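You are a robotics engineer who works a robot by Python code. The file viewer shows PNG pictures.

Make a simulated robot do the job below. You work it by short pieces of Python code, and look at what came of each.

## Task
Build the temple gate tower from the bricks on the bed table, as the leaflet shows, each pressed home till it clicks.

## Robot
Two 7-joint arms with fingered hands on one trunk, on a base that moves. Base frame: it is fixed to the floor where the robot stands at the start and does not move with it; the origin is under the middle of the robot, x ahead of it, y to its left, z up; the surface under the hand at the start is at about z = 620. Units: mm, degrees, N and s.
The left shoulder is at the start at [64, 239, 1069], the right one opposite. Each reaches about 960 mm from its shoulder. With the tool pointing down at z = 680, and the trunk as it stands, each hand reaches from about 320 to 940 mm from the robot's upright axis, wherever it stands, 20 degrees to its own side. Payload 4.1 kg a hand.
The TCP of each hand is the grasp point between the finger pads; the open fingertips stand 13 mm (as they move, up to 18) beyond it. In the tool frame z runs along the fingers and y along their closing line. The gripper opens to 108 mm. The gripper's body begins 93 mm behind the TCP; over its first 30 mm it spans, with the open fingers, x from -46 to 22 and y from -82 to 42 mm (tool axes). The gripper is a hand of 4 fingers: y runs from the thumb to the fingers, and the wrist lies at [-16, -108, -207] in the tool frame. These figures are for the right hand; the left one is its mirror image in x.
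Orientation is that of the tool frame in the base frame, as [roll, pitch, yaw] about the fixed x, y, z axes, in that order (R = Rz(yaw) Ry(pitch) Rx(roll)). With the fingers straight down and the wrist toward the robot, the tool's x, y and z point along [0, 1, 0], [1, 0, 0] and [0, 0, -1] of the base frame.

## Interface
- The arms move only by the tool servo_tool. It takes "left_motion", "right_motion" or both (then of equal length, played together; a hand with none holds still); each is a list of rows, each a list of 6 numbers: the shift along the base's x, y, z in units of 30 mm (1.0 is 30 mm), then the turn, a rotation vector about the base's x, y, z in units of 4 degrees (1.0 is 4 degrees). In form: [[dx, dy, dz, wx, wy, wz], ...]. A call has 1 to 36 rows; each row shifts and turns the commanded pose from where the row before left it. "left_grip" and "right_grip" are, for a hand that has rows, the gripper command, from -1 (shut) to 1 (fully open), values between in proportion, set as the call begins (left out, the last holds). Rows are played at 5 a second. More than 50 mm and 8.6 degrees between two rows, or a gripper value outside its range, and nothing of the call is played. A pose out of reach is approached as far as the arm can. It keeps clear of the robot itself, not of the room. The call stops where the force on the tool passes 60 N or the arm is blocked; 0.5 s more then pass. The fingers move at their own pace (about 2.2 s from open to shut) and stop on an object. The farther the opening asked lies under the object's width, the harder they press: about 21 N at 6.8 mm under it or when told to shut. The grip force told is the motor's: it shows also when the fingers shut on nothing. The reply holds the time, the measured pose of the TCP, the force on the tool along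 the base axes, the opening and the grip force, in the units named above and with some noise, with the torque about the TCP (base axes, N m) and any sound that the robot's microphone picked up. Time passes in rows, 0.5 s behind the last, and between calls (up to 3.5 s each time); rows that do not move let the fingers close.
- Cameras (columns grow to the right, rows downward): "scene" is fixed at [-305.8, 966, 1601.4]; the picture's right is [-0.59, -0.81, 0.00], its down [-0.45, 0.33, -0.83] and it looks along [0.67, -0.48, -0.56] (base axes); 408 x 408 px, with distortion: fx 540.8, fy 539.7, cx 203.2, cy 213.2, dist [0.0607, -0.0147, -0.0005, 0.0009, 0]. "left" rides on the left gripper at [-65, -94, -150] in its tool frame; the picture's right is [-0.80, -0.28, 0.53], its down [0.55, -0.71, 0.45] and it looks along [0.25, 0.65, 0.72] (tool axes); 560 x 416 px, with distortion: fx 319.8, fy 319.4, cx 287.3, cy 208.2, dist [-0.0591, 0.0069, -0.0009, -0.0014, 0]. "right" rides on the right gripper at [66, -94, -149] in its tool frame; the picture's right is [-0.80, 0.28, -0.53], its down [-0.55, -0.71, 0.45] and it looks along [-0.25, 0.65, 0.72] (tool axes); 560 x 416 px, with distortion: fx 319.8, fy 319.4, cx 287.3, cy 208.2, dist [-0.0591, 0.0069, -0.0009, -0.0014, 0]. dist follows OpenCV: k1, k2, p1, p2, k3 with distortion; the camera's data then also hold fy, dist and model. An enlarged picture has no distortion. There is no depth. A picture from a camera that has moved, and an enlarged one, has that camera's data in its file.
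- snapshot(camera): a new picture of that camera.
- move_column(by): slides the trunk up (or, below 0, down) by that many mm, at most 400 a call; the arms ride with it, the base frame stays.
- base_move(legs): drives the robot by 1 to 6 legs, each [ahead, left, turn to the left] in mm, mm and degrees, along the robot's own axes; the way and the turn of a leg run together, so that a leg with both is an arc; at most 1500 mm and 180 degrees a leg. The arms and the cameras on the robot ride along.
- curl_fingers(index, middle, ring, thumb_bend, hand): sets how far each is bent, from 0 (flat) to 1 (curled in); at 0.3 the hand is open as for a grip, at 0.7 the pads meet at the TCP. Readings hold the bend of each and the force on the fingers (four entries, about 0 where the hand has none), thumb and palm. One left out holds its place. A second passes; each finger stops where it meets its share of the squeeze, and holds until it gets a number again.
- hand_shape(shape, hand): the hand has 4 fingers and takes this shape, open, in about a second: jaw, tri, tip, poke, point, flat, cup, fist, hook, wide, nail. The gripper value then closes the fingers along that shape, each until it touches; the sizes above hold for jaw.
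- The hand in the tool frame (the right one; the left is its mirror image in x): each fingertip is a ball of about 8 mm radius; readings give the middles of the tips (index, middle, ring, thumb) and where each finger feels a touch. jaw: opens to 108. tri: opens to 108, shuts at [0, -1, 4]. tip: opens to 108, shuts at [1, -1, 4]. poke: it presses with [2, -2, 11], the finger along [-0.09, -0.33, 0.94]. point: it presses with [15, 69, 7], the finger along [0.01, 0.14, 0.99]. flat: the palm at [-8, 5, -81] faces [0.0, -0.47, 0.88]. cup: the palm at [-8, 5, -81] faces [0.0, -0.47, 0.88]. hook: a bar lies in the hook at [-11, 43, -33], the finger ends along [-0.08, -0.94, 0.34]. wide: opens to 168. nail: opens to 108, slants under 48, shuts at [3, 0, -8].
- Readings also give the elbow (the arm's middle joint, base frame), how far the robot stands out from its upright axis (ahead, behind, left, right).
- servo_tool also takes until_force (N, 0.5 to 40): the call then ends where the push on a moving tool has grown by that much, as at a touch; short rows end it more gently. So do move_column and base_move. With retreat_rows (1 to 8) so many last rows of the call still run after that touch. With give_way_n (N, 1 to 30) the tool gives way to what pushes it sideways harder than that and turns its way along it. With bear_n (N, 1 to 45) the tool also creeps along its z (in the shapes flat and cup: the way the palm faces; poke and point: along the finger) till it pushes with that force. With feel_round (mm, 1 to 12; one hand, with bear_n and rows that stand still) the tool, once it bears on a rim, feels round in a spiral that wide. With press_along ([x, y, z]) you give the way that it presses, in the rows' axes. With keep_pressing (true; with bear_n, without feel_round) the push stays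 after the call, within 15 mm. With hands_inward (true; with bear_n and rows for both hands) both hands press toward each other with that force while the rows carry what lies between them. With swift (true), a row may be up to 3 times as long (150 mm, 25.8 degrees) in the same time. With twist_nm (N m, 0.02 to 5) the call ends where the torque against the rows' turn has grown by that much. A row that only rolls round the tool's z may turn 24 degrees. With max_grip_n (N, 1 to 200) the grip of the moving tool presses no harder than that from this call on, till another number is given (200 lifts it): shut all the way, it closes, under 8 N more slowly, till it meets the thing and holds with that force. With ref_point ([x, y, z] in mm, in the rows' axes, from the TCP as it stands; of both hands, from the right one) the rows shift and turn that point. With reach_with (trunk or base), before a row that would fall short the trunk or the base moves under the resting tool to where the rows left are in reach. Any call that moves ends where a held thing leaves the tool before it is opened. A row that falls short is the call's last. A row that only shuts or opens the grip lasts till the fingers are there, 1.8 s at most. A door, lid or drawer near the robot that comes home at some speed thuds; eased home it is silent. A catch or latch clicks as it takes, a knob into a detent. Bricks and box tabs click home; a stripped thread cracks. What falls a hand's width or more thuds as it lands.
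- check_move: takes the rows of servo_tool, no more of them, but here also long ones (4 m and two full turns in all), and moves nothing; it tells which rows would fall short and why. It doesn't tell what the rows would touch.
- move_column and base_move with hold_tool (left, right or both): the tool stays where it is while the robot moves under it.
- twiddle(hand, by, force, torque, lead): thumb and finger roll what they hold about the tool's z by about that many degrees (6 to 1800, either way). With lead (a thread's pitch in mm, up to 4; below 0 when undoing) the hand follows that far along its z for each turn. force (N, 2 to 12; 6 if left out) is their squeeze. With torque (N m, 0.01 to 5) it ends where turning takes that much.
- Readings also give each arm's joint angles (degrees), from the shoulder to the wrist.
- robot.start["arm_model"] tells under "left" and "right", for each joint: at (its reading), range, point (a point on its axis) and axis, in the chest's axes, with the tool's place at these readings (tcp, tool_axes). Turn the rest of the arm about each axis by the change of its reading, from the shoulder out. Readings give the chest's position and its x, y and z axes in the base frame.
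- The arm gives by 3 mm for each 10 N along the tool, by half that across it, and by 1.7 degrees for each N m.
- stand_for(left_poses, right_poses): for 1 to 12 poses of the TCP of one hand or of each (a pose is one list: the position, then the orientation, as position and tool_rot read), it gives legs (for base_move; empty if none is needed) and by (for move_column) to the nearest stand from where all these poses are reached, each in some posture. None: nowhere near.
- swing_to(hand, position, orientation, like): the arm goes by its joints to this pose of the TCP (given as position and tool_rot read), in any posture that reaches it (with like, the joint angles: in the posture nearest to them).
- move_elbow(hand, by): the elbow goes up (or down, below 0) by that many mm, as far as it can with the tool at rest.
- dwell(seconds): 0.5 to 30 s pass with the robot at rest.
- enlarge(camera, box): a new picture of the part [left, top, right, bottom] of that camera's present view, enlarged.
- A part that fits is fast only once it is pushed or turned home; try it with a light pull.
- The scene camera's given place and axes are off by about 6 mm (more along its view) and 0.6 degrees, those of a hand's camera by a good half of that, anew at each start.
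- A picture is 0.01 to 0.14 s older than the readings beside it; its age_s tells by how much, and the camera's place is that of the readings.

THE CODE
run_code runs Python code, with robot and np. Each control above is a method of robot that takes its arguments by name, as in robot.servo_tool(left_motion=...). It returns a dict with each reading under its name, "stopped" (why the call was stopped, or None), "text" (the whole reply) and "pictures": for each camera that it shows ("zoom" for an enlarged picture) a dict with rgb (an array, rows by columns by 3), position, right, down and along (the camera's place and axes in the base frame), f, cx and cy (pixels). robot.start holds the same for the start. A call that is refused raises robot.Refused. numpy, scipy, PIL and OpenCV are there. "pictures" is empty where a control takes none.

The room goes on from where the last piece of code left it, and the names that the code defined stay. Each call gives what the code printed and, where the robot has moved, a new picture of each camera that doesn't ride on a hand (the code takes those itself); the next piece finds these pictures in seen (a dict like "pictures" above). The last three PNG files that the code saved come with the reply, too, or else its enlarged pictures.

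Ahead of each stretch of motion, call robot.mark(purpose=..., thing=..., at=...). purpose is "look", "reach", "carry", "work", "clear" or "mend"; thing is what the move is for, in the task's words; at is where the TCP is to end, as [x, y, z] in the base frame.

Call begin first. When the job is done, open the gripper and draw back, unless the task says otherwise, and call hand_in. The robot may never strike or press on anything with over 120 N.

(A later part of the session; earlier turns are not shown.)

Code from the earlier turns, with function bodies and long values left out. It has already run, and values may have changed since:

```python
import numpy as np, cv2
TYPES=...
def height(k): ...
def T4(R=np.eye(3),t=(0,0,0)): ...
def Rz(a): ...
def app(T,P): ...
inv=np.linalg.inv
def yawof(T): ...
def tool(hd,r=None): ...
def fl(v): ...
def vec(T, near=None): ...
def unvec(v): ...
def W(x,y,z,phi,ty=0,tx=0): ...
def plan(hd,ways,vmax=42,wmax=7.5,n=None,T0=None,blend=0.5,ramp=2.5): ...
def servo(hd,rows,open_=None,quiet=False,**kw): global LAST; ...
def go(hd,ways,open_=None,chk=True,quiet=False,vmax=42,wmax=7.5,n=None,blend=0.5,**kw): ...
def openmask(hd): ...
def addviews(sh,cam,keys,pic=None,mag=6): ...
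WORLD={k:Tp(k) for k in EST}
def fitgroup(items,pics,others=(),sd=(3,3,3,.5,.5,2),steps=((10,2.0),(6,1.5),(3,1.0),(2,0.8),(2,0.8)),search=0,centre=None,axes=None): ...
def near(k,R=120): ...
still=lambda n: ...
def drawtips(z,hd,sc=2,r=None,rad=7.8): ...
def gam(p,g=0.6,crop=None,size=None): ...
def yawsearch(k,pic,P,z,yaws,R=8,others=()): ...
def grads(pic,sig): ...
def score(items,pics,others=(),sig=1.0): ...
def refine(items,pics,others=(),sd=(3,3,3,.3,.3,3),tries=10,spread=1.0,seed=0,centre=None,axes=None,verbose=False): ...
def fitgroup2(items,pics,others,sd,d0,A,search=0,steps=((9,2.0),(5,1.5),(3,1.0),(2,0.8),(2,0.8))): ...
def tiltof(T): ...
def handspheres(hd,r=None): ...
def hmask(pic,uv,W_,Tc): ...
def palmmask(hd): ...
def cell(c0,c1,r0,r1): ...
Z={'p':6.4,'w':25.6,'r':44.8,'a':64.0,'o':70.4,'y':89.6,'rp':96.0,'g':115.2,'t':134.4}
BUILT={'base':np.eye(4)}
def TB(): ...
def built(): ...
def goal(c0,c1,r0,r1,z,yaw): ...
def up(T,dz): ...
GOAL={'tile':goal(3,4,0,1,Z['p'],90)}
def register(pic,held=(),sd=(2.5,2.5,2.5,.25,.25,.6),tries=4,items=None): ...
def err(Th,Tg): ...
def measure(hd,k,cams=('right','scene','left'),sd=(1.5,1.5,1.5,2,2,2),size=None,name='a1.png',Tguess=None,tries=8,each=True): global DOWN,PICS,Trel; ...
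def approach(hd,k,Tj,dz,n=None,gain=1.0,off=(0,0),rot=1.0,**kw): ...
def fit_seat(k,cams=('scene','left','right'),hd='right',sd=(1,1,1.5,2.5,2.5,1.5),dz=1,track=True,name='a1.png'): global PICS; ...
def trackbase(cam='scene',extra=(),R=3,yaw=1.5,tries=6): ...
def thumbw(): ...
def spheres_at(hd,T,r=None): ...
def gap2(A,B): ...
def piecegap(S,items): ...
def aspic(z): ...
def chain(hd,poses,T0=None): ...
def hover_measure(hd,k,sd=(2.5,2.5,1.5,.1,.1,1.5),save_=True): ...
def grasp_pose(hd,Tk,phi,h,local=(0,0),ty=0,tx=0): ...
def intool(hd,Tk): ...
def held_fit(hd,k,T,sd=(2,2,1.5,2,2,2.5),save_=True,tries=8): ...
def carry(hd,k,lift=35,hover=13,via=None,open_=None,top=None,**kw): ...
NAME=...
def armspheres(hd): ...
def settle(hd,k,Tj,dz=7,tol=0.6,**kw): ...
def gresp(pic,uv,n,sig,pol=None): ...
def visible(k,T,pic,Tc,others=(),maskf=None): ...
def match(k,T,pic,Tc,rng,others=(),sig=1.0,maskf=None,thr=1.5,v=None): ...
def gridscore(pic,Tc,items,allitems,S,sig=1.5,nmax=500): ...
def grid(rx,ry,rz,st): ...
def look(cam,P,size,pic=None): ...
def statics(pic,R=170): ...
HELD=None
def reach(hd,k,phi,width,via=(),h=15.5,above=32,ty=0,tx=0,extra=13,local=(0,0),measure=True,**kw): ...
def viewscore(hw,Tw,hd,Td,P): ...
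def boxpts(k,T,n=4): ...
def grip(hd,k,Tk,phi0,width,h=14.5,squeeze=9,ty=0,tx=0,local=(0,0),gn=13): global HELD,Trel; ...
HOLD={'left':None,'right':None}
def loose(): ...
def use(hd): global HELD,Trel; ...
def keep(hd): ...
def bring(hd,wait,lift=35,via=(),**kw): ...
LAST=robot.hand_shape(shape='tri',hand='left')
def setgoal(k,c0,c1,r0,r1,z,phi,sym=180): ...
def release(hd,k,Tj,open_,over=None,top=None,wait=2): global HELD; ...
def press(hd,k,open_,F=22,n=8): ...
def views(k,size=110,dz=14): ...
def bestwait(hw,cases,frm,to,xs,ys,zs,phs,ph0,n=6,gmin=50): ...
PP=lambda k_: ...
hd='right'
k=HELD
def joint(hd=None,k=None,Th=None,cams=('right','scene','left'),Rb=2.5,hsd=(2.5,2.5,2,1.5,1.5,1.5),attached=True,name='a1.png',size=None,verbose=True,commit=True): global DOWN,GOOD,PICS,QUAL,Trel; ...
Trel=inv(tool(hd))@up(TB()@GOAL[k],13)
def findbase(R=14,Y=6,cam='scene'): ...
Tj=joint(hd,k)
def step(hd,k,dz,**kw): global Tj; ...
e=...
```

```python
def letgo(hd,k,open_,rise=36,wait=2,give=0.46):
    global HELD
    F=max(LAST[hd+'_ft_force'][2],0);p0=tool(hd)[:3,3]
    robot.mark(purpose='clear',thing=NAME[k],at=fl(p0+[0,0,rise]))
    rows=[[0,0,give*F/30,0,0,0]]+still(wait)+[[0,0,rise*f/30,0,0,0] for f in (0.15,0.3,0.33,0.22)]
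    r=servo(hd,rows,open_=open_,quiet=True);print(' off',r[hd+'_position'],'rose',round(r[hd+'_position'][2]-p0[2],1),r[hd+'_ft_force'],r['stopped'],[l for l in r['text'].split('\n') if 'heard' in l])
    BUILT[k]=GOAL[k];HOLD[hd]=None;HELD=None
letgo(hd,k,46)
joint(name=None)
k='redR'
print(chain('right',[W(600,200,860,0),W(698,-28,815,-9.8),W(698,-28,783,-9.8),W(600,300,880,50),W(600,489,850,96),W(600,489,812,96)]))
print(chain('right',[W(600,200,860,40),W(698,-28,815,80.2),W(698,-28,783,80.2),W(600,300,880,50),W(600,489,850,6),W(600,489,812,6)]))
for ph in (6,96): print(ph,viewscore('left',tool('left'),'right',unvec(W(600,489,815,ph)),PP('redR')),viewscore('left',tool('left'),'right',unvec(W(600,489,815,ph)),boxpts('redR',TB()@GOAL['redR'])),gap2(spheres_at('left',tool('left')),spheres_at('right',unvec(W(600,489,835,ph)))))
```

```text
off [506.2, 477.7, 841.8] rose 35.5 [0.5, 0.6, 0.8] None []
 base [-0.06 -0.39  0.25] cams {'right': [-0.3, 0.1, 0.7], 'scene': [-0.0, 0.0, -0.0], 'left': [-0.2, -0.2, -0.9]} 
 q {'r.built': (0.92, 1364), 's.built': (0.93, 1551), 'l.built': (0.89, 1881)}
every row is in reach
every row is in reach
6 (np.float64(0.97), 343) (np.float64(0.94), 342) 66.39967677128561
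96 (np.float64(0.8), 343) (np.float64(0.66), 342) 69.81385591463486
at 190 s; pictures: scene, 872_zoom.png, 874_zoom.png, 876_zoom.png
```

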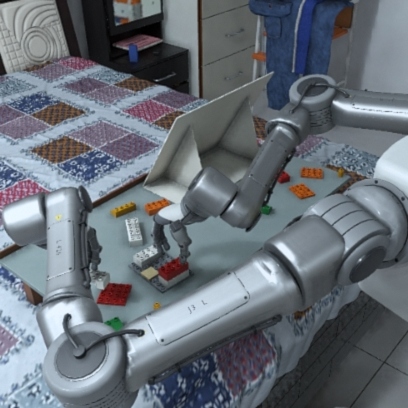

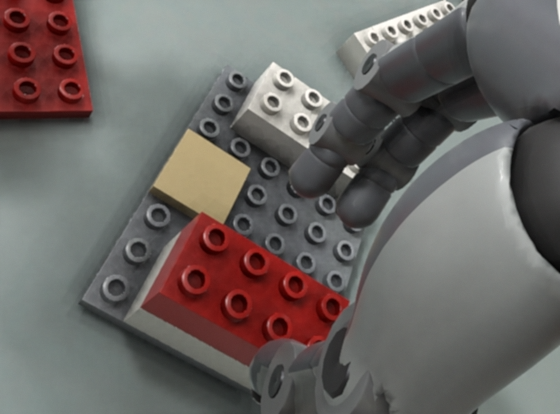

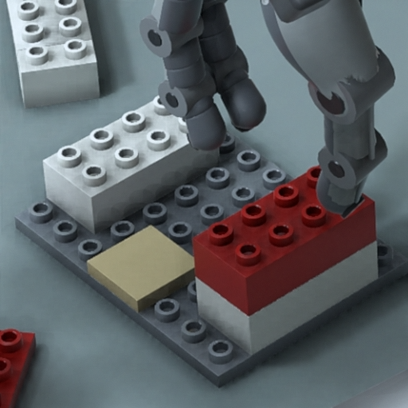

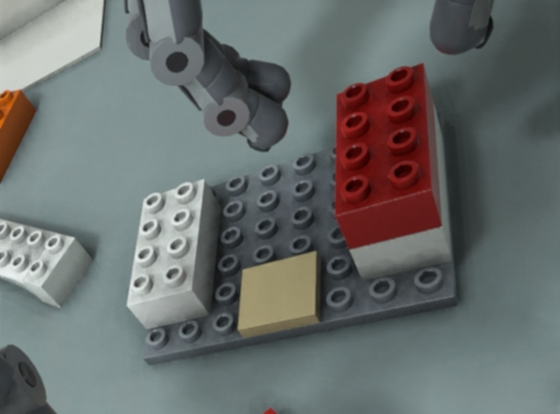

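```python
v=vec(tool(hd))
Tk=reach(hd,k,80.2,32,via=[W(540,380,865,20),W(670,50,855,72)],quiet=True)
Th=grip(hd,k,Tk,80.2,32,h=14.5)
setgoal(k,0,1,1,4,Z['w'],6)
r=carry(hd,k,lift=45,hover=13,via=[W(625,250,862,40)],top=22,quiet=True)
Tj=joint(hd,k)
if GOOD: keep(hd)
```

```text
gaps: other hand 111 fingers (np.float64(16.6), 'redR') rows 16
  redR seen [-1.03 -1.46 -1.24 -0.03 -0.02 -0.01] (np.float64(4.19), 0.97, 379)
 in tool [-1.14 -0.08 52.99]
 down [698.6, -28.8, 781.4] want [697.6 -30.2 780.8]
t 198.0 stopped: None | pos [698.5, -28.8, 781.4] rot [-179.9, 0.1, 170.1] F [-0.2, -0.7, -0.1] M [0.0, 0.02, 0.03] gap 27.8 grip 13.4
   tips [[10.2, 20.8, 3.7], [-9.0, 20.9, 3.3], [-27.3, -6.5, -69.0], [-1.5, -21.8, 2.9]] ff [5.7, 5.8, 0.1, 0.0, 11.5, 0.1] q [75.2, 57.5, -86.6, 82.3, 125.6, -46.2, -58.7] elbow [401.9, -263.0, 1128.5]
   >> left_mean force: [0.03, 0.18, -0.24]
   >> left_touch: [[-9.9, 15.7, 4.2], [8.1, 15.9, 3.4], -, [0.8, -15.4, 3.4]]
   >> right_mean force: [-0.1, -0.01, 0.03]
   >> right_touch: [[9.6, 15.4, 3.7], [-9.2, 16.2, 3.6], -, [-1.5, -15.7, 3.2]]
   >> right joints allow a turn about the tool's z of: [20.0, -130.0]
 held redR [ 1.11  0.46 -0.17 -0.08 -0.31 -0.01] (np.float64(4.16), 0.96, 308) in tool [-1.31 -0.89 18.96]
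goal redR hand heading 6.7 yaw 0
gaps: other hand 66 fingers (np.float64(14.2), 'whiteL') piece (np.float64(8.7), 'whiteL') stand 80
 in hand [ 1.6  -1.85  1.58 -0.24 -0.32  0.45] 0.93
 base [-0.   -0.04 -0.04] cams {'right': [-1.4, 0.6, -0.6], 'scene': [0.0, -0.0, -0.1], 'left': [0.1, -0.3, -0.9]} 
 q {'r.built': (0.91, 1292), 'r.held': (0.87, 608), 's.built': (0.9, 1443), 's.held': (0.77, 350), 'l.built': (0.85, 2095), 'l.held': (0.82, 854)}
ERR redR [-1.21  0.21 15.22 -0.18 -0.39  0.83] sd [0.18 0.15 0.09 0.11 0.14 0.09]
at 202 s; pictures: scene, a1.png
```

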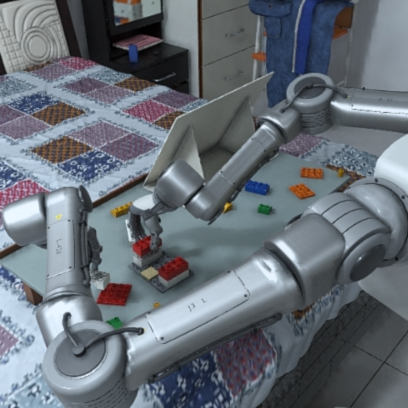

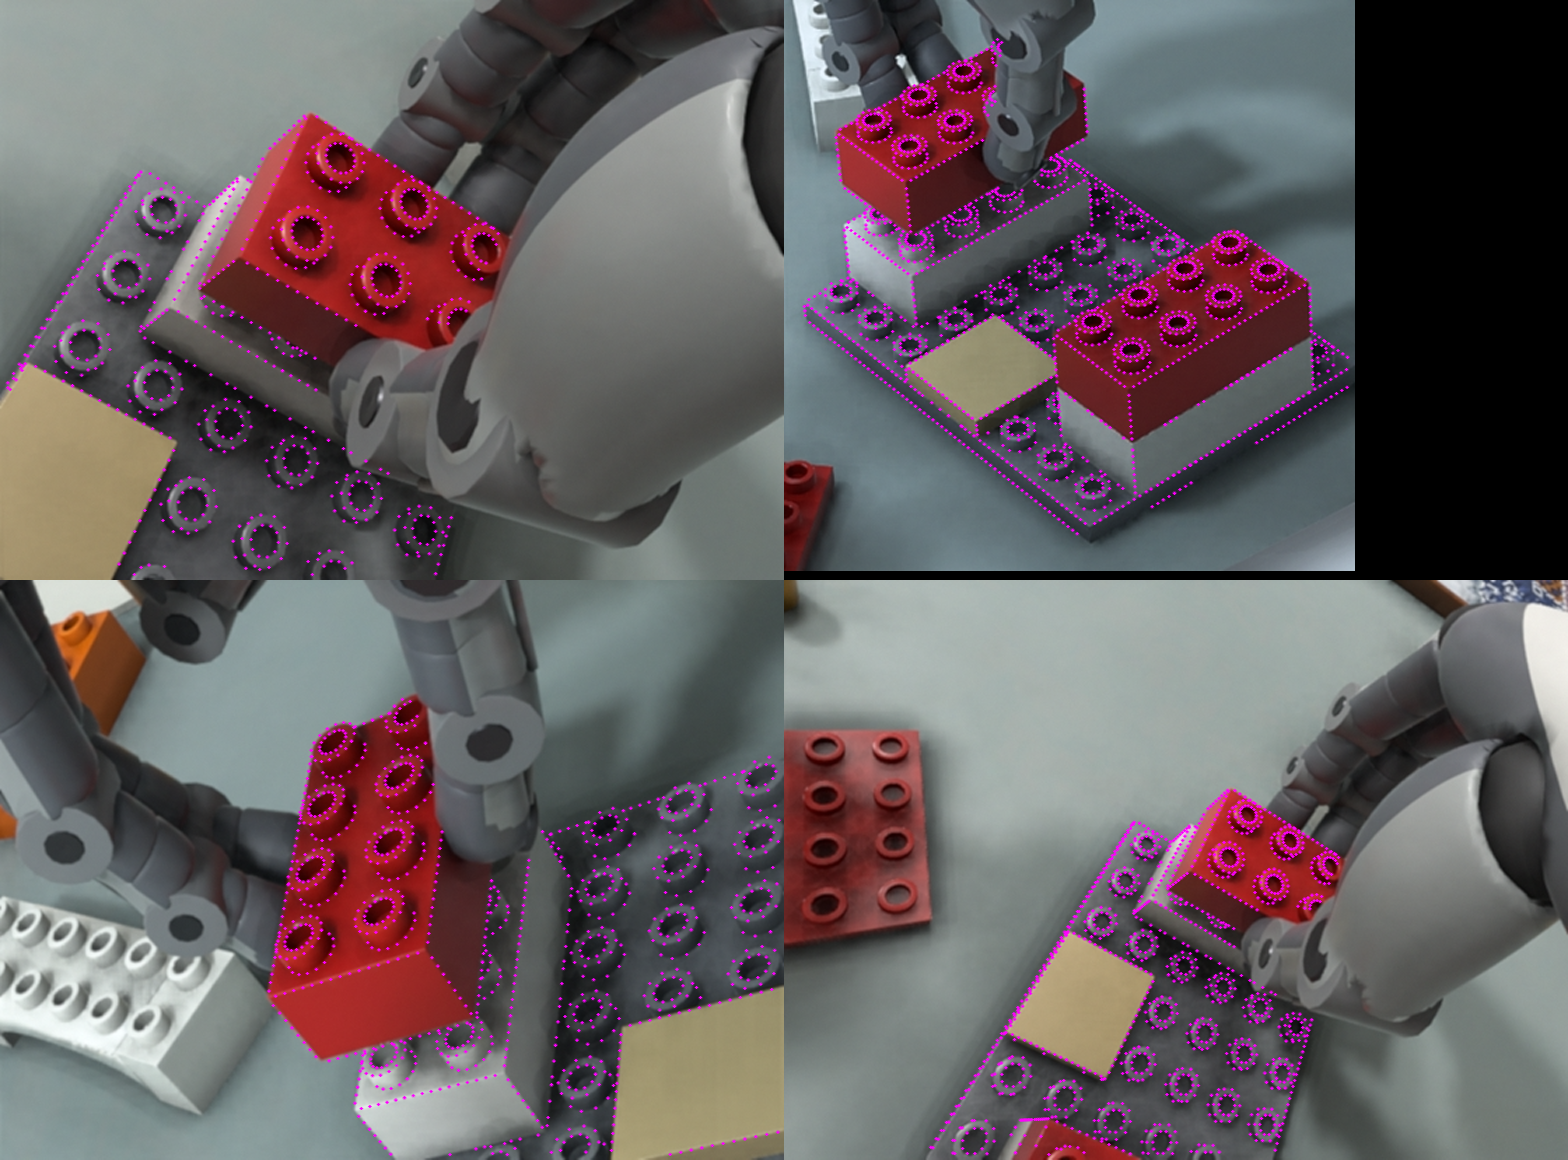

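```python
def lower(hd,k,**kw):
    e=err(Tj,TB()@GOAL[k]);Ln=max(TYPES[k][1:])*8
    bad=lambda e:np.linalg.norm(e[:2])+(abs(e[5])*Ln/57.3*0.7 if TYPES[k][0]!='round' else 0)
    sag=lambda e:(abs(e[3])+abs(e[4]))*Ln/57.3*0.7
    if e[2]>8: e=step(hd,k,6.8,vmax=4,**kw)
    if GOOD and bad(e)>1.7 and e[2]-sag(e)>4.5: e=step(hd,k,5.8,vmax=2,rot=0.7,**kw)
    if not GOOD or bad(e)>1.9: print('not lowered');return False
    e=step(hd,k,2.3,vmax=1.5,rot=0.6,until_force=4,**kw)
    ok=GOOD and e[2]<3.95 and bad(e)<0.65;print('in the lead-in:',ok);return ok
def home(hd,k,width,depth=13.2,gn=24,F=24,squeeze=19,n=6):
    robot.mark(purpose='work',thing=NAME[k],at=fl(tool(hd)[:3,3]-[0,0,3.4]))
    r=servo(hd,still(2)+[[0,0,-depth/n/30,0,0,0]]*n,open_=max(width-squeeze,0),max_grip_n=gn,until_force=F,quiet=True)
    c='click' in r['text'];print('press',r[hd+'_position'],'F',r[hd+'_ft_force'],'grip',r[hd+'_grip_force'],'gap',r[hd+'_finger_gap'],r['stopped'],'CLICK' if c else 'no click')
    Tk=joint(hd,k,Th=up(TB()@GOAL[k],0.3 if c else 2),attached=False);return c,Tk
if lower(hd,k): c,Tk=home(hd,k,32)
```

```text
pos [600.4, 488.7, 811.8] F [-0.3, 0.4, -0.4] grip 12.4 None 
 in hand [ 0.19  1.16 -1.9  -0.47 -0.63 -0.23] 0.92
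 base [-0.01 -0.03 -0.07] cams {'right': [-0.5, -0.4, 0.5], 'scene': [0.0, -0.0, -0.1], 'left': [-0.0, -0.2, -1.1]} 
 q {'r.built': (0.88, 1217), 'r.held': (0.88, 618), 's.built': (0.91, 1324), 's.held': (0.75, 350), 'l.built': (0.88, 1950), 'l.held': (0.81, 854)}
ERR redR [ 0.26 -0.11  5.21  0.05  0.11 -0.12] sd [0.17 0.15 0.09 0.11 0.14 0.09]
pos [600.3, 487.5, 810.7] F [-1.3, 0.0, 2.6] grip 12.7 None 
 in hand [ 0.79 -0.6  -0.73 -0.65 -0.33 -0.09] 0.94
 base [ 0.14  0.17 -0.18] cams {'right': [-1.1, 1.4, 0.2], 'scene': [0.0, -0.0, -0.1], 'left': [0.0, -0.2, -1.0]} 
 q {'r.built': (0.87, 1253), 'r.held': (0.9, 624), 's.built': (0.92, 1328), 's.held': (0.76, 362), 'l.built': (0.87, 1990), 'l.held': (0.8, 866)}
ERR redR [-0.11  0.33  3.48 -0.15  0.28  0.23] sd [0.17 0.15 0.09 0.11 0.14 0.09]
in the lead-in: True
press [599.9, 488.9, 805.6] F [-0.1, -0.2, 20.5] grip 20.5 gap 27.1 None CLICK
 base [0.01 0.03 0.08] cams {'right': [-0.7, -0.5, 0.7], 'scene': [-0.0, -0.0, -0.1], 'left': [0.8, -0.9, 0.3]} 
 q {'r.built': (0.9, 1125), 'r.held': (0.86, 598), 's.built': (0.92, 1242), 's.held': (0.77, 340), 'l.built': (0.89, 1874), 'l.held': (0.8, 860)}
ERR redR [-0.17  0.17  0.1  -0.06  0.13  0.09] sd [0.17 0.15 0.09 0.11 0.14 0.09]
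at 207 s; pictures: scene, a1.png
```

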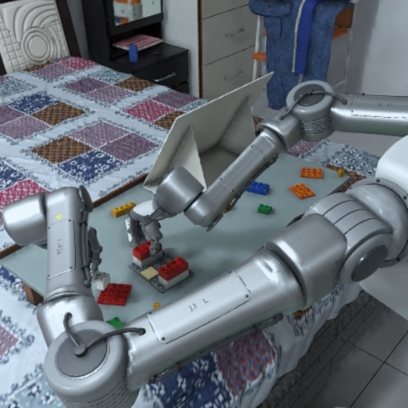

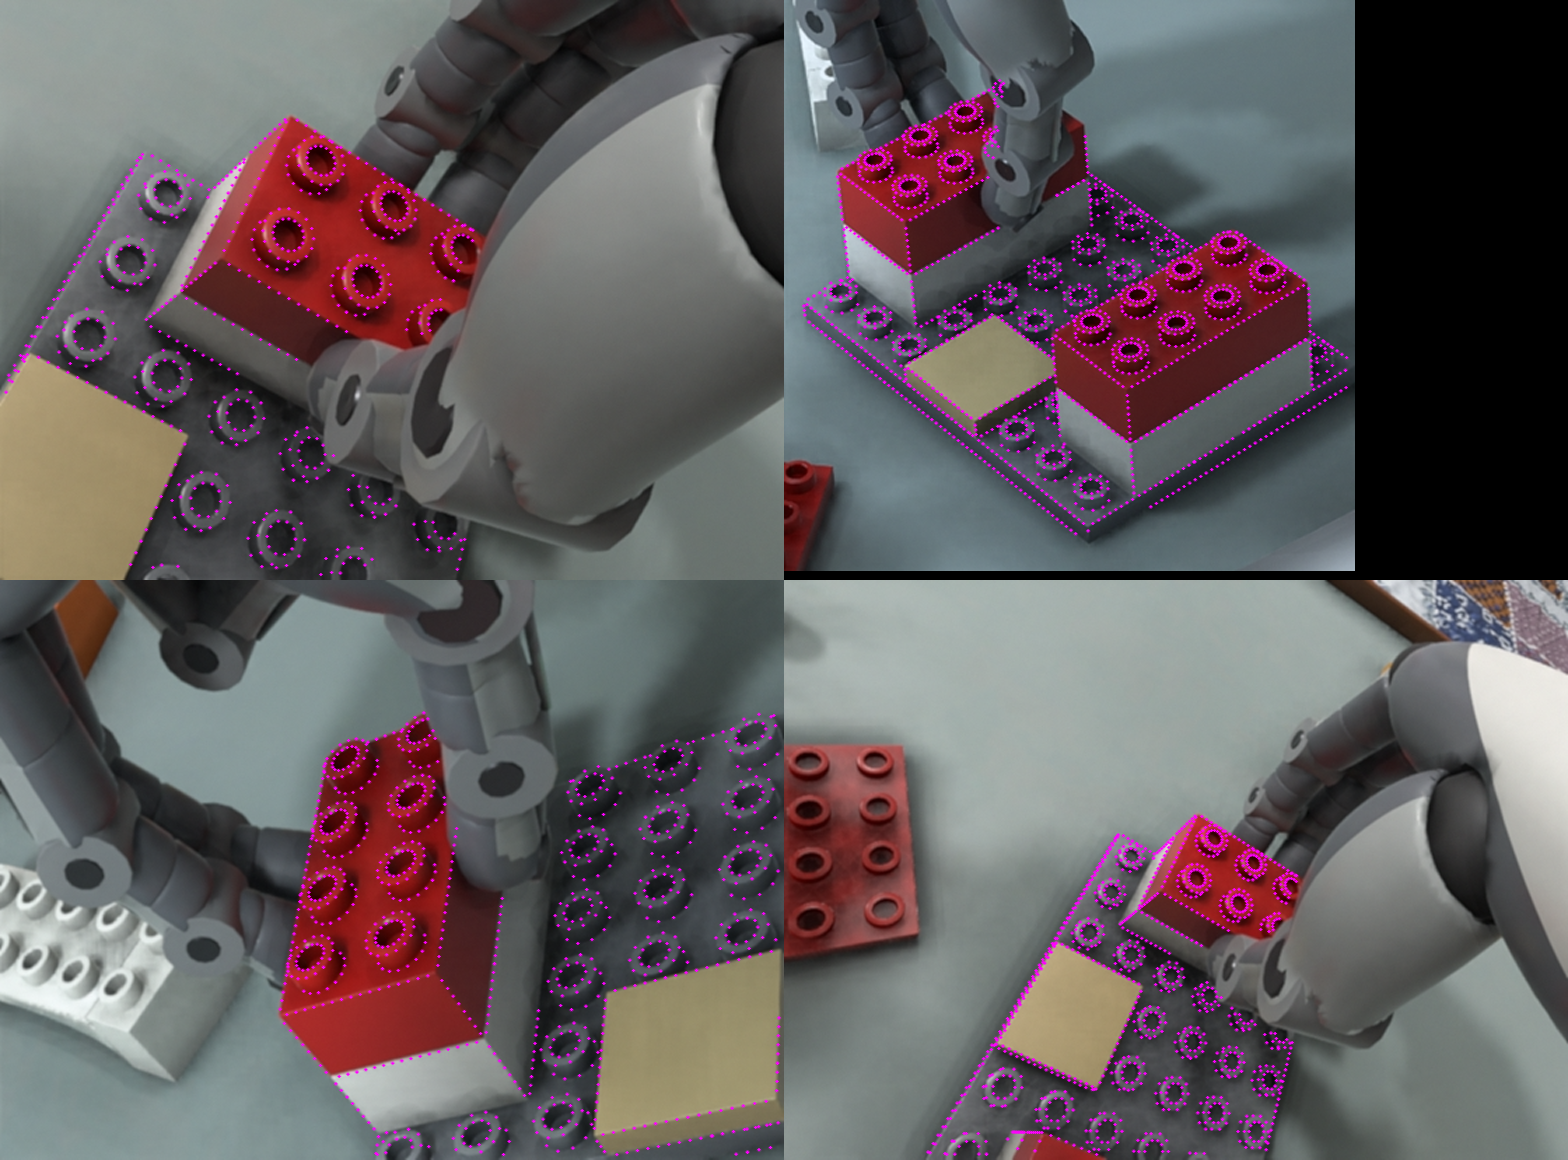

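```python
letgo(hd,k,46)
GOAL['archA']=goal(1,6,1,2,Z['r'],0);GOAL['archB']=goal(1,6,3,4,Z['r'],0)
GOAL['goldA']=goal(7,7,1,1,Z['r'],0);GOAL['goldB']=goal(0,0,1,1,Z['r'],0)
def at(k_,phi,h=20): return unvec(W(*app(TB()@GOAL[k_],[0,0,h+6]),phi))
cases=[('left',at('archA',-83),PP('archA')),('left',at('archB',6.5),PP('archB')),('left',at('goldA',-83),boxpts('goldA',TB()@GOAL['goldA'])),('left',at('goldB',-83),boxpts('goldB',TB()@GOAL['goldB']))]
bestwait('right',cases,[600,489,850],[600,-24,820],range(480,681,40),range(220,381,30),(860,900,940),(20,35,50,65,80),30,n=10)
```

```text
off [599.2, 487.3, 842.1] rose 36.5 [-0.6, -0.7, 0.2] None []
   (0.02, [0.8, 0.77, 0.69, 0.88], 386, 56, 583, 480, 280, 900, 20)
   (-0.01, [0.81, 0.75, 0.69, 0.81], 429, 51, 605, 480, 280, 940, 35)
   (-0.14, [0.8, 0.56, 0.75, 0.91], 411, 64, 605, 480, 280, 940, 20)
   (-0.18, [0.78, 0.8, 0.53, 0.75], 446, 78, 604, 480, 250, 940, 35)
   (-0.21, [0.77, 0.45, 0.59, 0.88], 391, 55, 580, 520, 310, 940, 35)
   (-0.24, [0.8, 0.86, 0.44, 0.81], 423, 78, 582, 480, 250, 900, 35)
   (-0.26, [0.78, 0.77, 0.38, 0.75], 382, 68, 554, 520, 280, 900, 35)
   (-0.26, [0.77, 0.73, 0.41, 0.78], 407, 76, 578, 520, 280, 940, 35)
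   (-0.29, [0.8, 0.78, 0.44, 0.75], 464, 106, 605, 480, 220, 940, 35)
   (-0.32, [0.8, 0.77, 0.44, 0.75], 462, 66, 604, 480, 250, 940, 50)
at 209 s; pictures: scene
```

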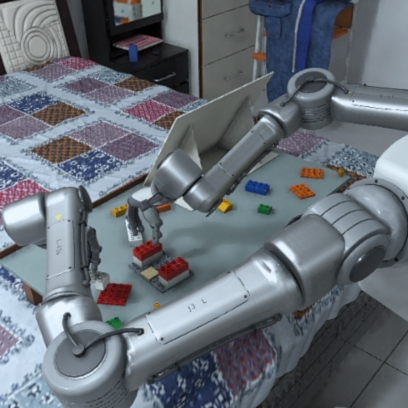

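```python
def retire(hd,wait,k,via=(),open_=None,purpose='clear'):
    robot.mark(purpose=purpose,thing=NAME[k],at=fl(wait[:3]));ways=list(via)+[wait];rows,Ts=plan(hd,ways)
    other='left' if hd=='right' else 'right';So=spheres_at(other,tool(other))
    g1=min(gap2(spheres_at(hd,T),So) for T in Ts);g2=min(piecegap(spheres_at(hd,T),loose()+built()) for T in Ts[1:])
    print('gaps: other hand',round(g1),'fingers',g2);assert g1>25 and g2[0]>3
    go(hd,ways,open_=open_,quiet=True);print(LAST[hd+'_position'],LAST['stopped'])
RWAIT=W(495,275,885,26)
print([ (viewscore('right',unvec(RWAIT),h_,Td,P),round(gap2(spheres_at('right',unvec(RWAIT)),spheres_at(h_,Td)))) for h_,Td,P in cases])
retire('right',RWAIT,k,via=[W(580,440,868,10)],open_=76)
hd='left';use(hd);k=HELD
Th=held_fit(hd,k,tool(hd)@Trel,save_=False);Trel=inv(tool(hd))@Th
setgoal(k,1,6,1,2,Z['r'],-83)
r=carry(hd,k,lift=0,hover=13,quiet=True)
Tj=joint(hd,k)
if GOOD: keep(hd)
```

```text
[((np.float64(0.73), 353), 125), ((np.float64(0.81), 345), 64), ((np.float64(0.53), 317), 127), ((np.float64(0.69), 379), 151)]
gaps: other hand 73 fingers (np.float64(19.6), 'redR')
[495.9, 276.5, 885.2] None
 held archA [-0.89 -0.47 -1.89 -0.95  1.28 -0.56] (np.float64(3.38), 0.86, 419) in tool [-2.07 -1.06 20.13]
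goal archA hand heading -82.4 yaw 0
gaps: other hand 119 fingers (np.float64(23.3), 'redR') piece (np.float64(8.7), 'redL') stand 243
 in hand [ 1.88  0.4   1.07 -0.11  0.1   0.41] 0.83
 base [-0.39 -0.37 -0.25] cams {'right': [-0.5, -0.8, -0.7], 'scene': [0.0, -0.0, -0.0], 'left': [0.0, 0.7, -1.4]} 
 q {'r.built': (0.88, 3059), 'r.held': (0.75, 962), 's.built': (0.9, 836), 's.held': (0.86, 517), 'l.built': (0.75, 2104), 'l.held': (0.84, 828)}
ERR archA [ 0.93 -0.15 12.6   0.51 -0.17  0.49] sd [0.15 0.13 0.05 0.14 0.07 0.07]
at 214 s; pictures: scene, a1.png
```

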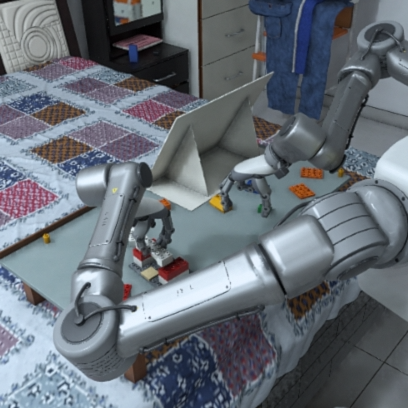

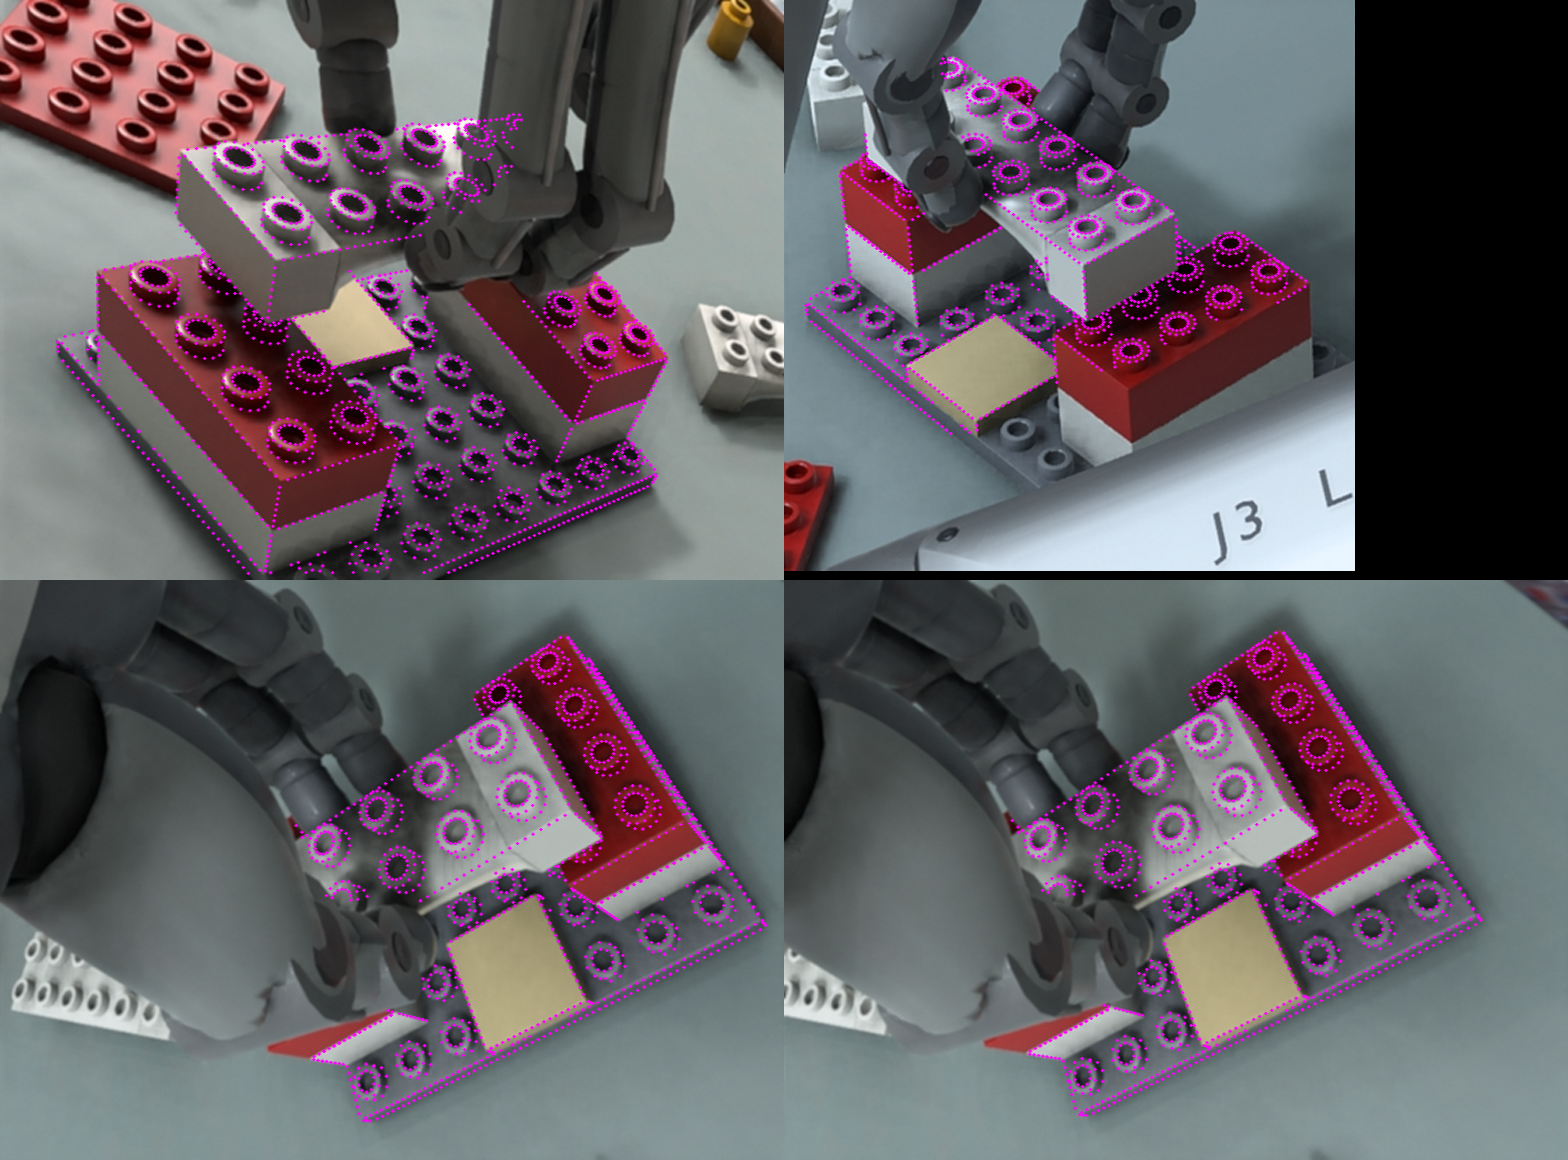

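```python
if lower(hd,k): c,Tk=home(hd,k,32,depth=10,F=16,n=5)
```

```text
pos [549.8, 497.5, 837.1] F [0.8, -0.1, -0.3] grip 11.0 None 
 in hand [-0.29 -1.05  0.04 -0.53  0.2  -0.16] 0.84
 base [0.04 0.02 0.03] cams {'right': [-0.6, -1.1, -0.6], 'scene': [0.0, -0.0, 0.0], 'left': [0.4, 0.8, -0.9]} 
 q {'r.built': (0.86, 2921), 'r.held': (0.75, 926), 's.built': (0.89, 796), 's.held': (0.84, 534), 'l.built': (0.79, 1924), 'l.held': (0.83, 826)}
ERR archA [ 0.2  -0.33  7.19 -0.12 -0.66 -0.18] sd [0.15 0.14 0.05 0.15 0.08 0.07]
pos [549.9, 498.9, 833.5] F [0.0, -0.3, 1.7] grip 12.1 None 
 in hand [-0.83  0.73 -0.42 -1.12  0.32 -0.24] 0.86
 base [ 0.47  0.41 -0.14] cams {'right': [-0.6, -1.1, -0.6], 'scene': [0.0, 0.0, 0.0], 'left': [1.4, -0.9, -0.7]} 
 q {'r.built': (0.85, 2756), 'r.held': (0.78, 912), 's.built': (0.91, 799), 's.held': (0.85, 536), 'l.built': (0.78, 1820), 'l.held': (0.84, 832)}
ERR archA [-0.14  0.01  3.59 -0.5  -0.11  0.06] sd [0.15 0.14 0.05 0.15 0.08 0.07]
in the lead-in: True
press [548.6, 497.7, 827.9] F [-3.1, 1.9, 14.6] grip 20.7 gap 25.4 None CLICK
 base [ 0.02 -0.09  0.07] cams {'right': [-0.5, -0.5, -0.3], 'scene': [0.0, -0.0, 0.0], 'left': [0.2, -0.0, 0.1]} 
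 q {'r.built': (0.86, 2571), 'r.held': (0.79, 912), 's.built': (0.88, 881), 's.held': (0.87, 517), 'l.built': (0.78, 1780), 'l.held': (0.84, 822)}
ERR archA [-0.09  0.07  0.24  0.13 -0.16  0.08] sd [0.15 0.14 0.05 0.15 0.08 0.07]
at 219 s; pictures: scene, a1.png
```

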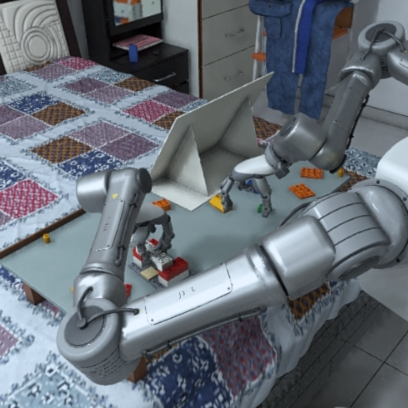

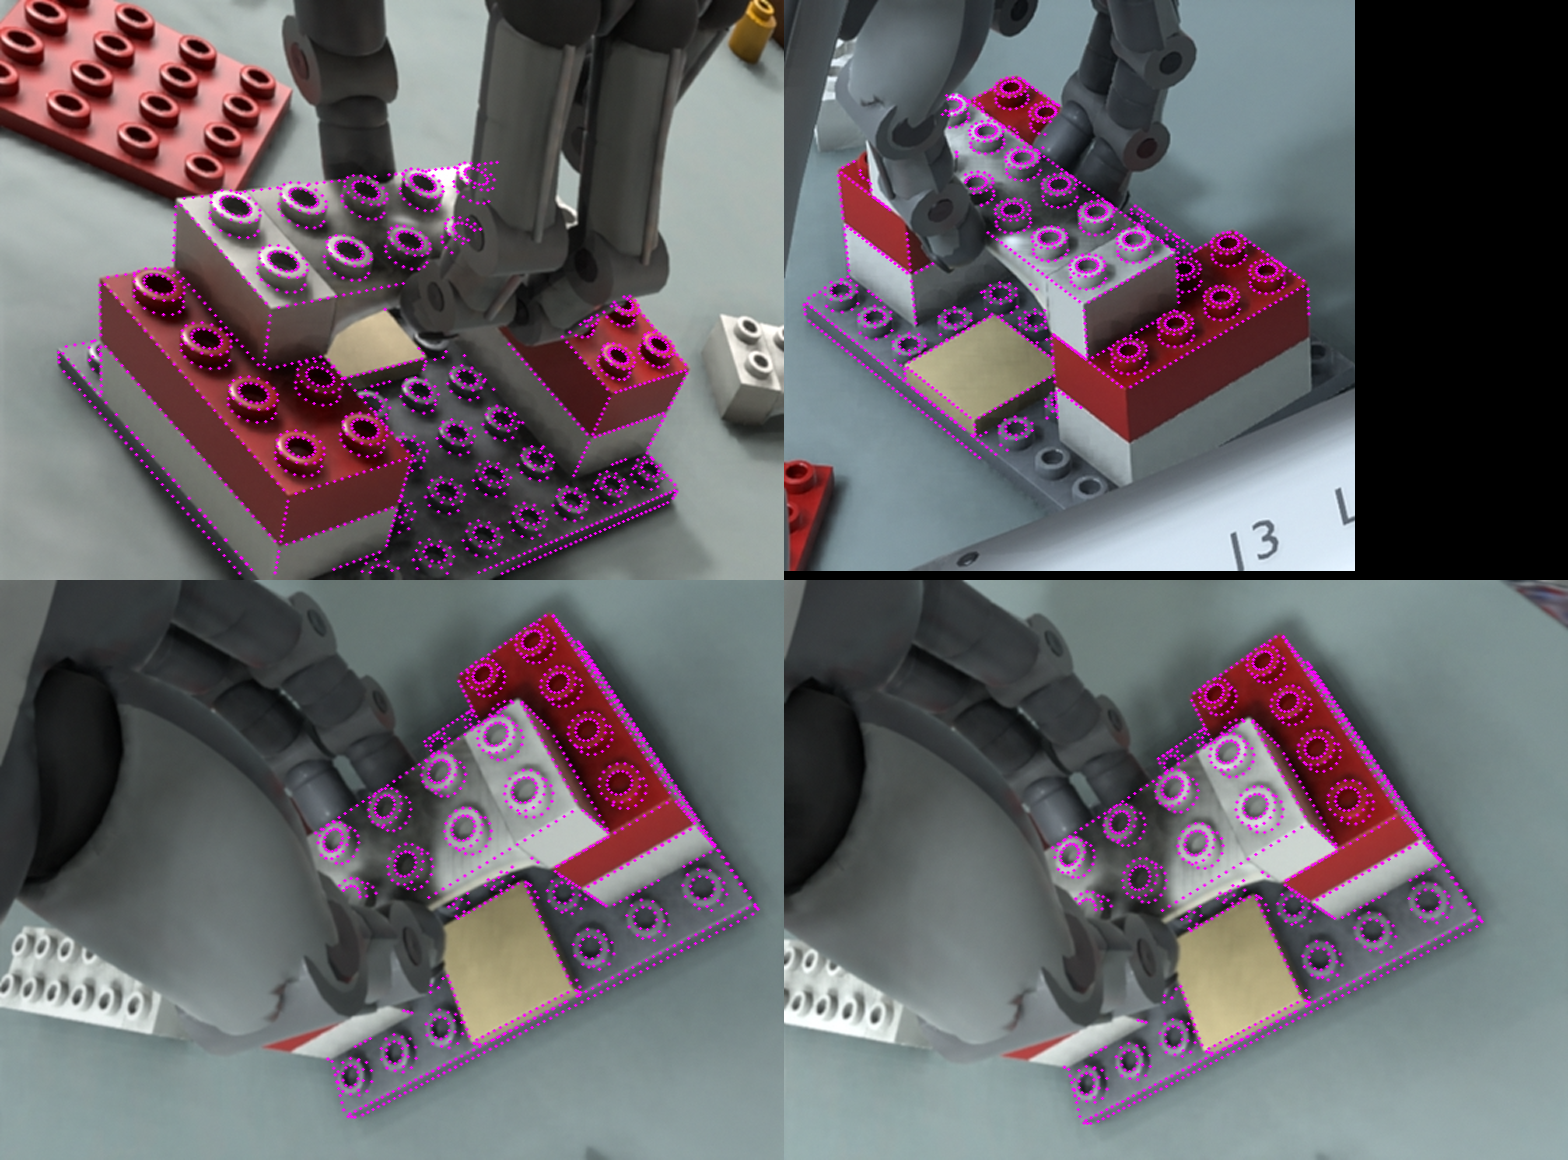

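```python
letgo(hd,k,108,rise=34)
k='archB';print(LAST['left_fingertips'])
ph=-23.4;xt=np.array([-np.sin(np.radians(ph)),np.cos(np.radians(ph)),0]);loc=(WORLD[k][:3,:3].T@(-2*xt))[:2];print(loc)
Tk=reach(hd,k,ph,96,via=[W(670,478,872,-42)],h=15.8,extra=12,tx=-0.8,local=loc,quiet=True)
print(LAST['left_position'],LAST['left_fingertips'])
g=grasp_pose(hd,Tk,ph,15.8,loc,0,-0.8);print(piecegap(spheres_at(hd,unvec(g)),[a for a in loose()+built() if a[0]!=k]),piecegap(spheres_at(hd,unvec(g)),[(k,Tk)]))
```

```text
off [551.2, 497.0, 863.9] rose 36.0 [0.8, -0.2, -0.5] None []
[[-10.3, 59.4, 3.6], [8.2, 59.2, 5.0], [27.2, -7.1, -59.9], [6.7, -58.7, 2.9]]
[-0.  2.]
gaps: other hand 96 fingers (np.float64(17.3), 'archB') rows 11
  archB seen [ 0.33 -0.85  2.21  0.02 -0.03 -0.05] (np.float64(3.25), 0.84, 667)
 in tool [ 2.66  2.23 48.67]
[708.6, 461.7, 816.0] [[-10.2, 60.1, 4.3], [8.8, 61.8, 4.0], [27.2, -7.1, -59.9], [6.5, -61.4, 2.2]]
(np.float64(21.6), 'yelL') (np.float64(4.1), 'archB')
at 223 s; pictures: scene, a1.png
```

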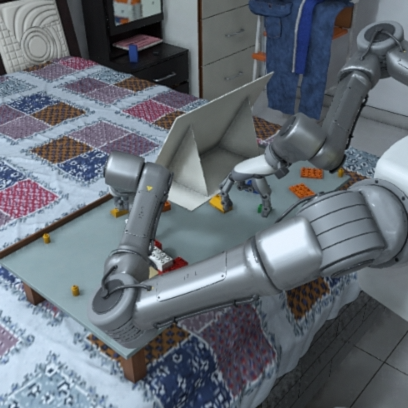

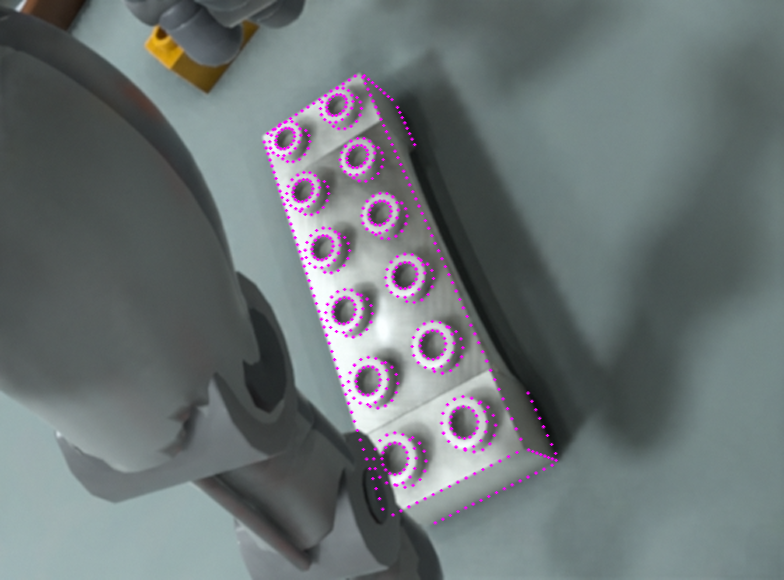

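```python
Th=grip(hd,k,Tk,ph,96,h=15.8,tx=-0.8,local=loc,squeeze=10)
assert LAST['left_grip_force']>6
setgoal(k,1,6,3,4,Z['r'],6.5)
print(vec(up(TB()@GOAL[k],13)@inv(Trel)))
# come down beside the first arch with some room, then close in
GOAL0=GOAL[k].copy();GOAL[k]=T4(t=(0,-6,0))@GOAL0
try: r=carry(hd,k,lift=50,hover=14,top=26,quiet=True)
finally: GOAL[k]=GOAL0
Tj=joint(hd,k)
if GOOD: keep(hd)
```

```text
down [713.2, 459.5, 785.9] want [711.  460.  786.8]
t 226.3 stopped: None | pos [713.2, 459.6, 786.0] rot [179.1, -0.3, 66.8] F [0.5, 0.0, -0.8] M [0.0, 0.02, 0.01] gap 97.1 grip 13.3
   tips [[-9.1, 54.4, 4.9], [9.1, 54.0, 4.2], [26.4, -6.4, -65.0], [6.2, -53.4, 2.7]] ff [3.7, 6.7, 0.0, 0.0, 10.5, 0.1] q [36.2, 44.8, -34.7, 102.0, 43.8, -67.4, 22.7] elbow [317.0, 676.7, 920.6]
   >> left_mean force: [0.03, 0.02, -0.14]
   >> left_touch: [[-9.2, 49.1, 3.5], [9.2, 49.5, 4.1], -, [6.1, -46.8, 3.3]]
   >> right_mean force: [-0.02, -0.19, -0.15]
   >> left joints allow a turn about the tool's z of: [180.0, -90.0]
 held archB [ 0.56 -1.86 -0.52 -0.96 -0.03  0.01] (np.float64(2.9), 0.76, 597) in tool [ 0.94 -1.2  19.16]
goal archB hand heading 6.5 yaw 180
[555.4  466.22 842.09   6.47   1.14  -0.48]
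gaps: other hand 54 fingers (np.float64(8.4), 'archA') piece (np.float64(5.2), 'archA') stand 123
 in hand [ 0.33  0.64 -1.22 -0.24  0.16 -0.11] 0.76
 base [ 0.13 -0.03 -0.01] cams {'right': [-1.3, -1.3, 1.1], 'scene': [0.0, 0.1, -0.1], 'left': [0.8, 1.4, 0.0]} 
 q {'r.built': (0.79, 2703), 'r.held': (0.79, 1246), 's.built': (0.81, 472), 's.held': (0.89, 70), 'l.built': (0.77, 1490), 'l.held': (0.75, 1188)}
ERR archB [ 0.61 -2.98 13.04 -0.22 -0.14 -0.14] sd [0.18 0.16 0.08 0.16 0.09 0.1 ]
at 229 s; pictures: scene, a1.png
```

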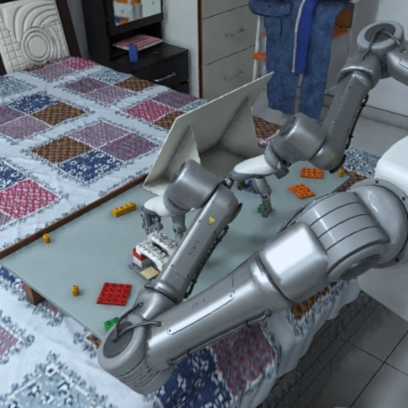

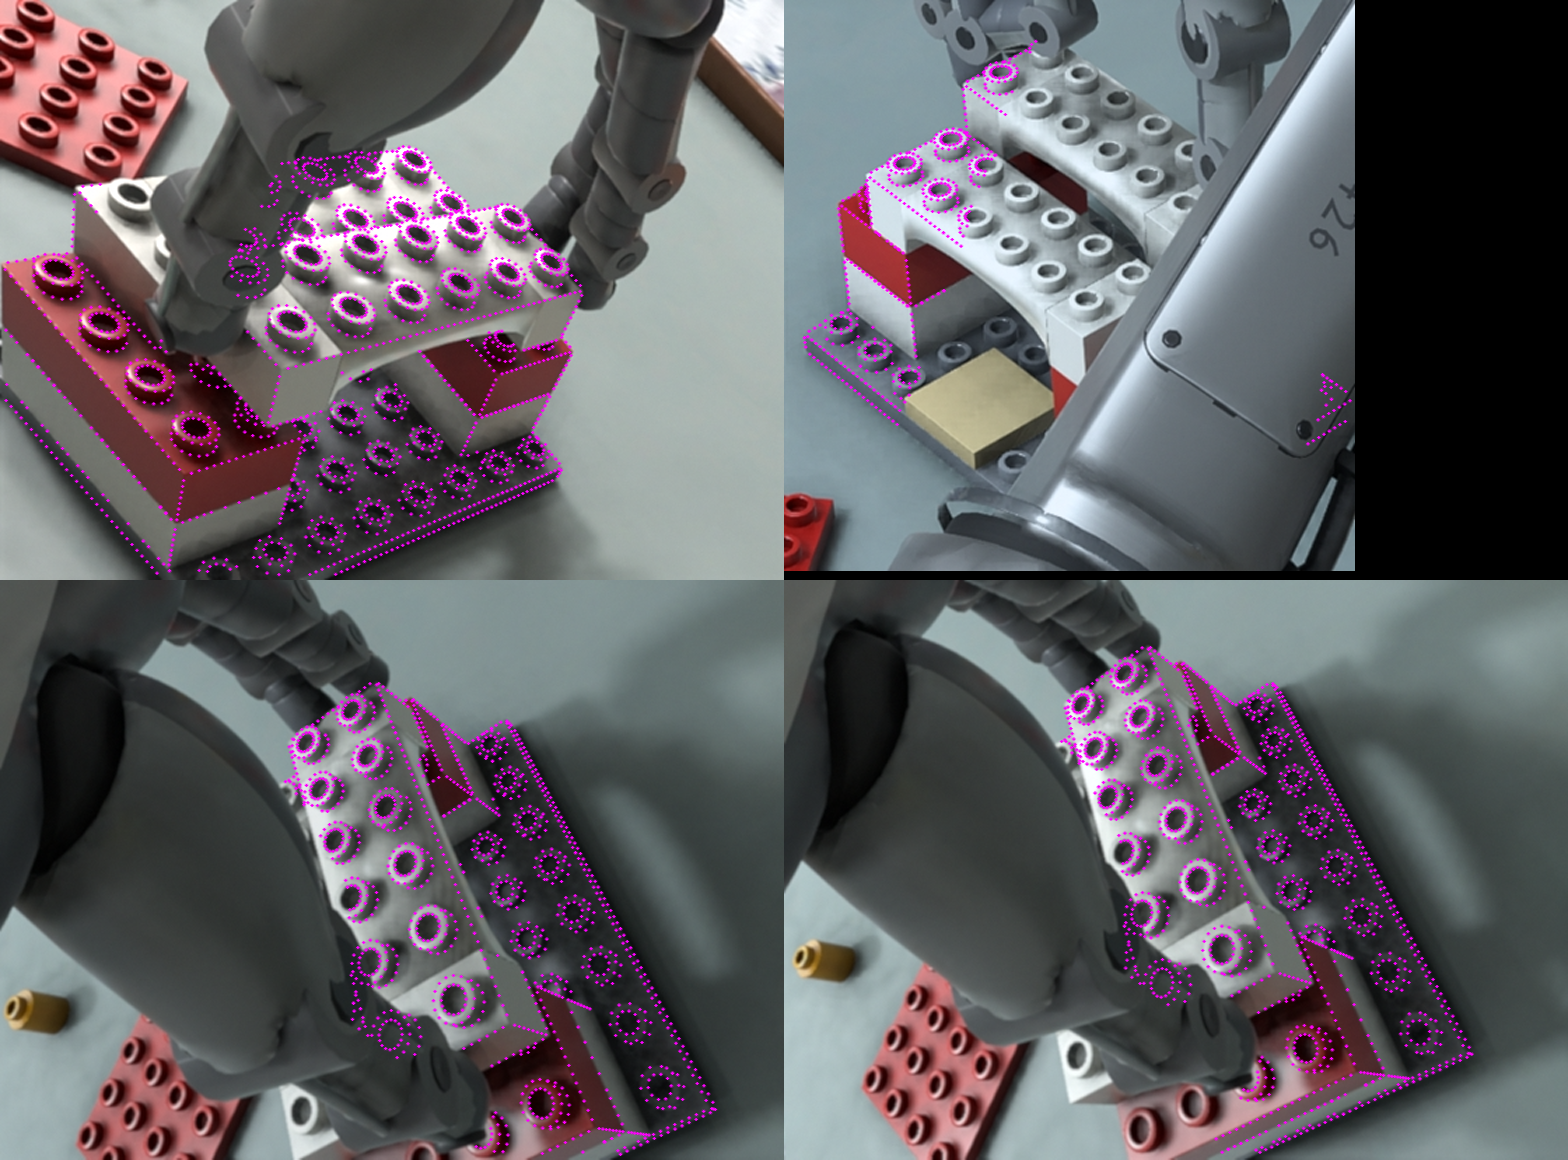

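```python
e=step(hd,k,6.8,vmax=4,off=(0,-0.5),name=None)
if lower(hd,k): c,Tk=home(hd,k,96,depth=10,F=16,n=5,squeeze=19)
```

```text
pos [555.3, 463.1, 837.1] F [0.4, 0.1, 0.6] grip 12.9 None 
 in hand [ 0.81  0.97  1.08 -0.05 -0.15 -0.19] 0.75
 base [-0.03  0.02 -0.02] cams {'right': [-1.4, -1.3, 1.3], 'scene': [-0.0, 0.0, -0.0], 'left': [-0.1, 0.4, -1.1]} 
 q {'r.built': (0.79, 2665), 'r.held': (0.8, 1246), 's.built': (0.82, 515), 's.held': (0.8, 75), 'l.built': (0.79, 1476), 'l.held': (0.75, 1182)}
ERR archB [ 0.52 -0.87  6.76 -0.08 -0.12 -0.25] sd [0.17 0.16 0.08 0.17 0.09 0.09]
pos [554.2, 463.7, 833.5] F [-0.1, 0.3, -0.3] grip 12.9 None 
 in hand [ 0.89 -0.48  1.99 -0.04  0.1   0.05] 0.75
 base [ 0.3  -0.63 -0.24] cams {'right': [-1.6, -1.6, 1.5], 'scene': [0.0, 0.0, -0.0], 'left': [-0.5, 0.2, -2.4]} 
 q {'r.built': (0.76, 2685), 'r.held': (0.78, 1256), 's.built': (0.83, 514), 's.held': (0.8, 75), 'l.built': (0.82, 1492), 'l.held': (0.74, 1190)}
ERR archB [ 0.27  0.37  3.3   0.23 -0.16 -0.08] sd [0.17 0.17 0.08 0.18 0.09 0.09]
in the lead-in: True
press [553.6, 463.1, 829.5] F [-0.2, 1.8, 13.8] grip 21.0 gap 94.8 None CLICK
 base [-0.46 -0.15 -0.38] cams {'right': [-0.7, 0.2, 0.8], 'scene': [-0.0, 0.0, -0.0], 'left': [-0.5, -0.0, -1.7]} 
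 q {'r.built': (0.76, 2659), 'r.held': (0.81, 1198), 's.built': (0.87, 533), 's.held': (0.75, 101), 'l.built': (0.8, 1499), 'l.held': (0.75, 1118)}
ERR archB [ 0.14  0.25 -0.08  0.43 -0.2  -0.16] sd [0.17 0.16 0.08 0.18 0.09 0.09]
at 234 s; pictures: scene, a1.png
```

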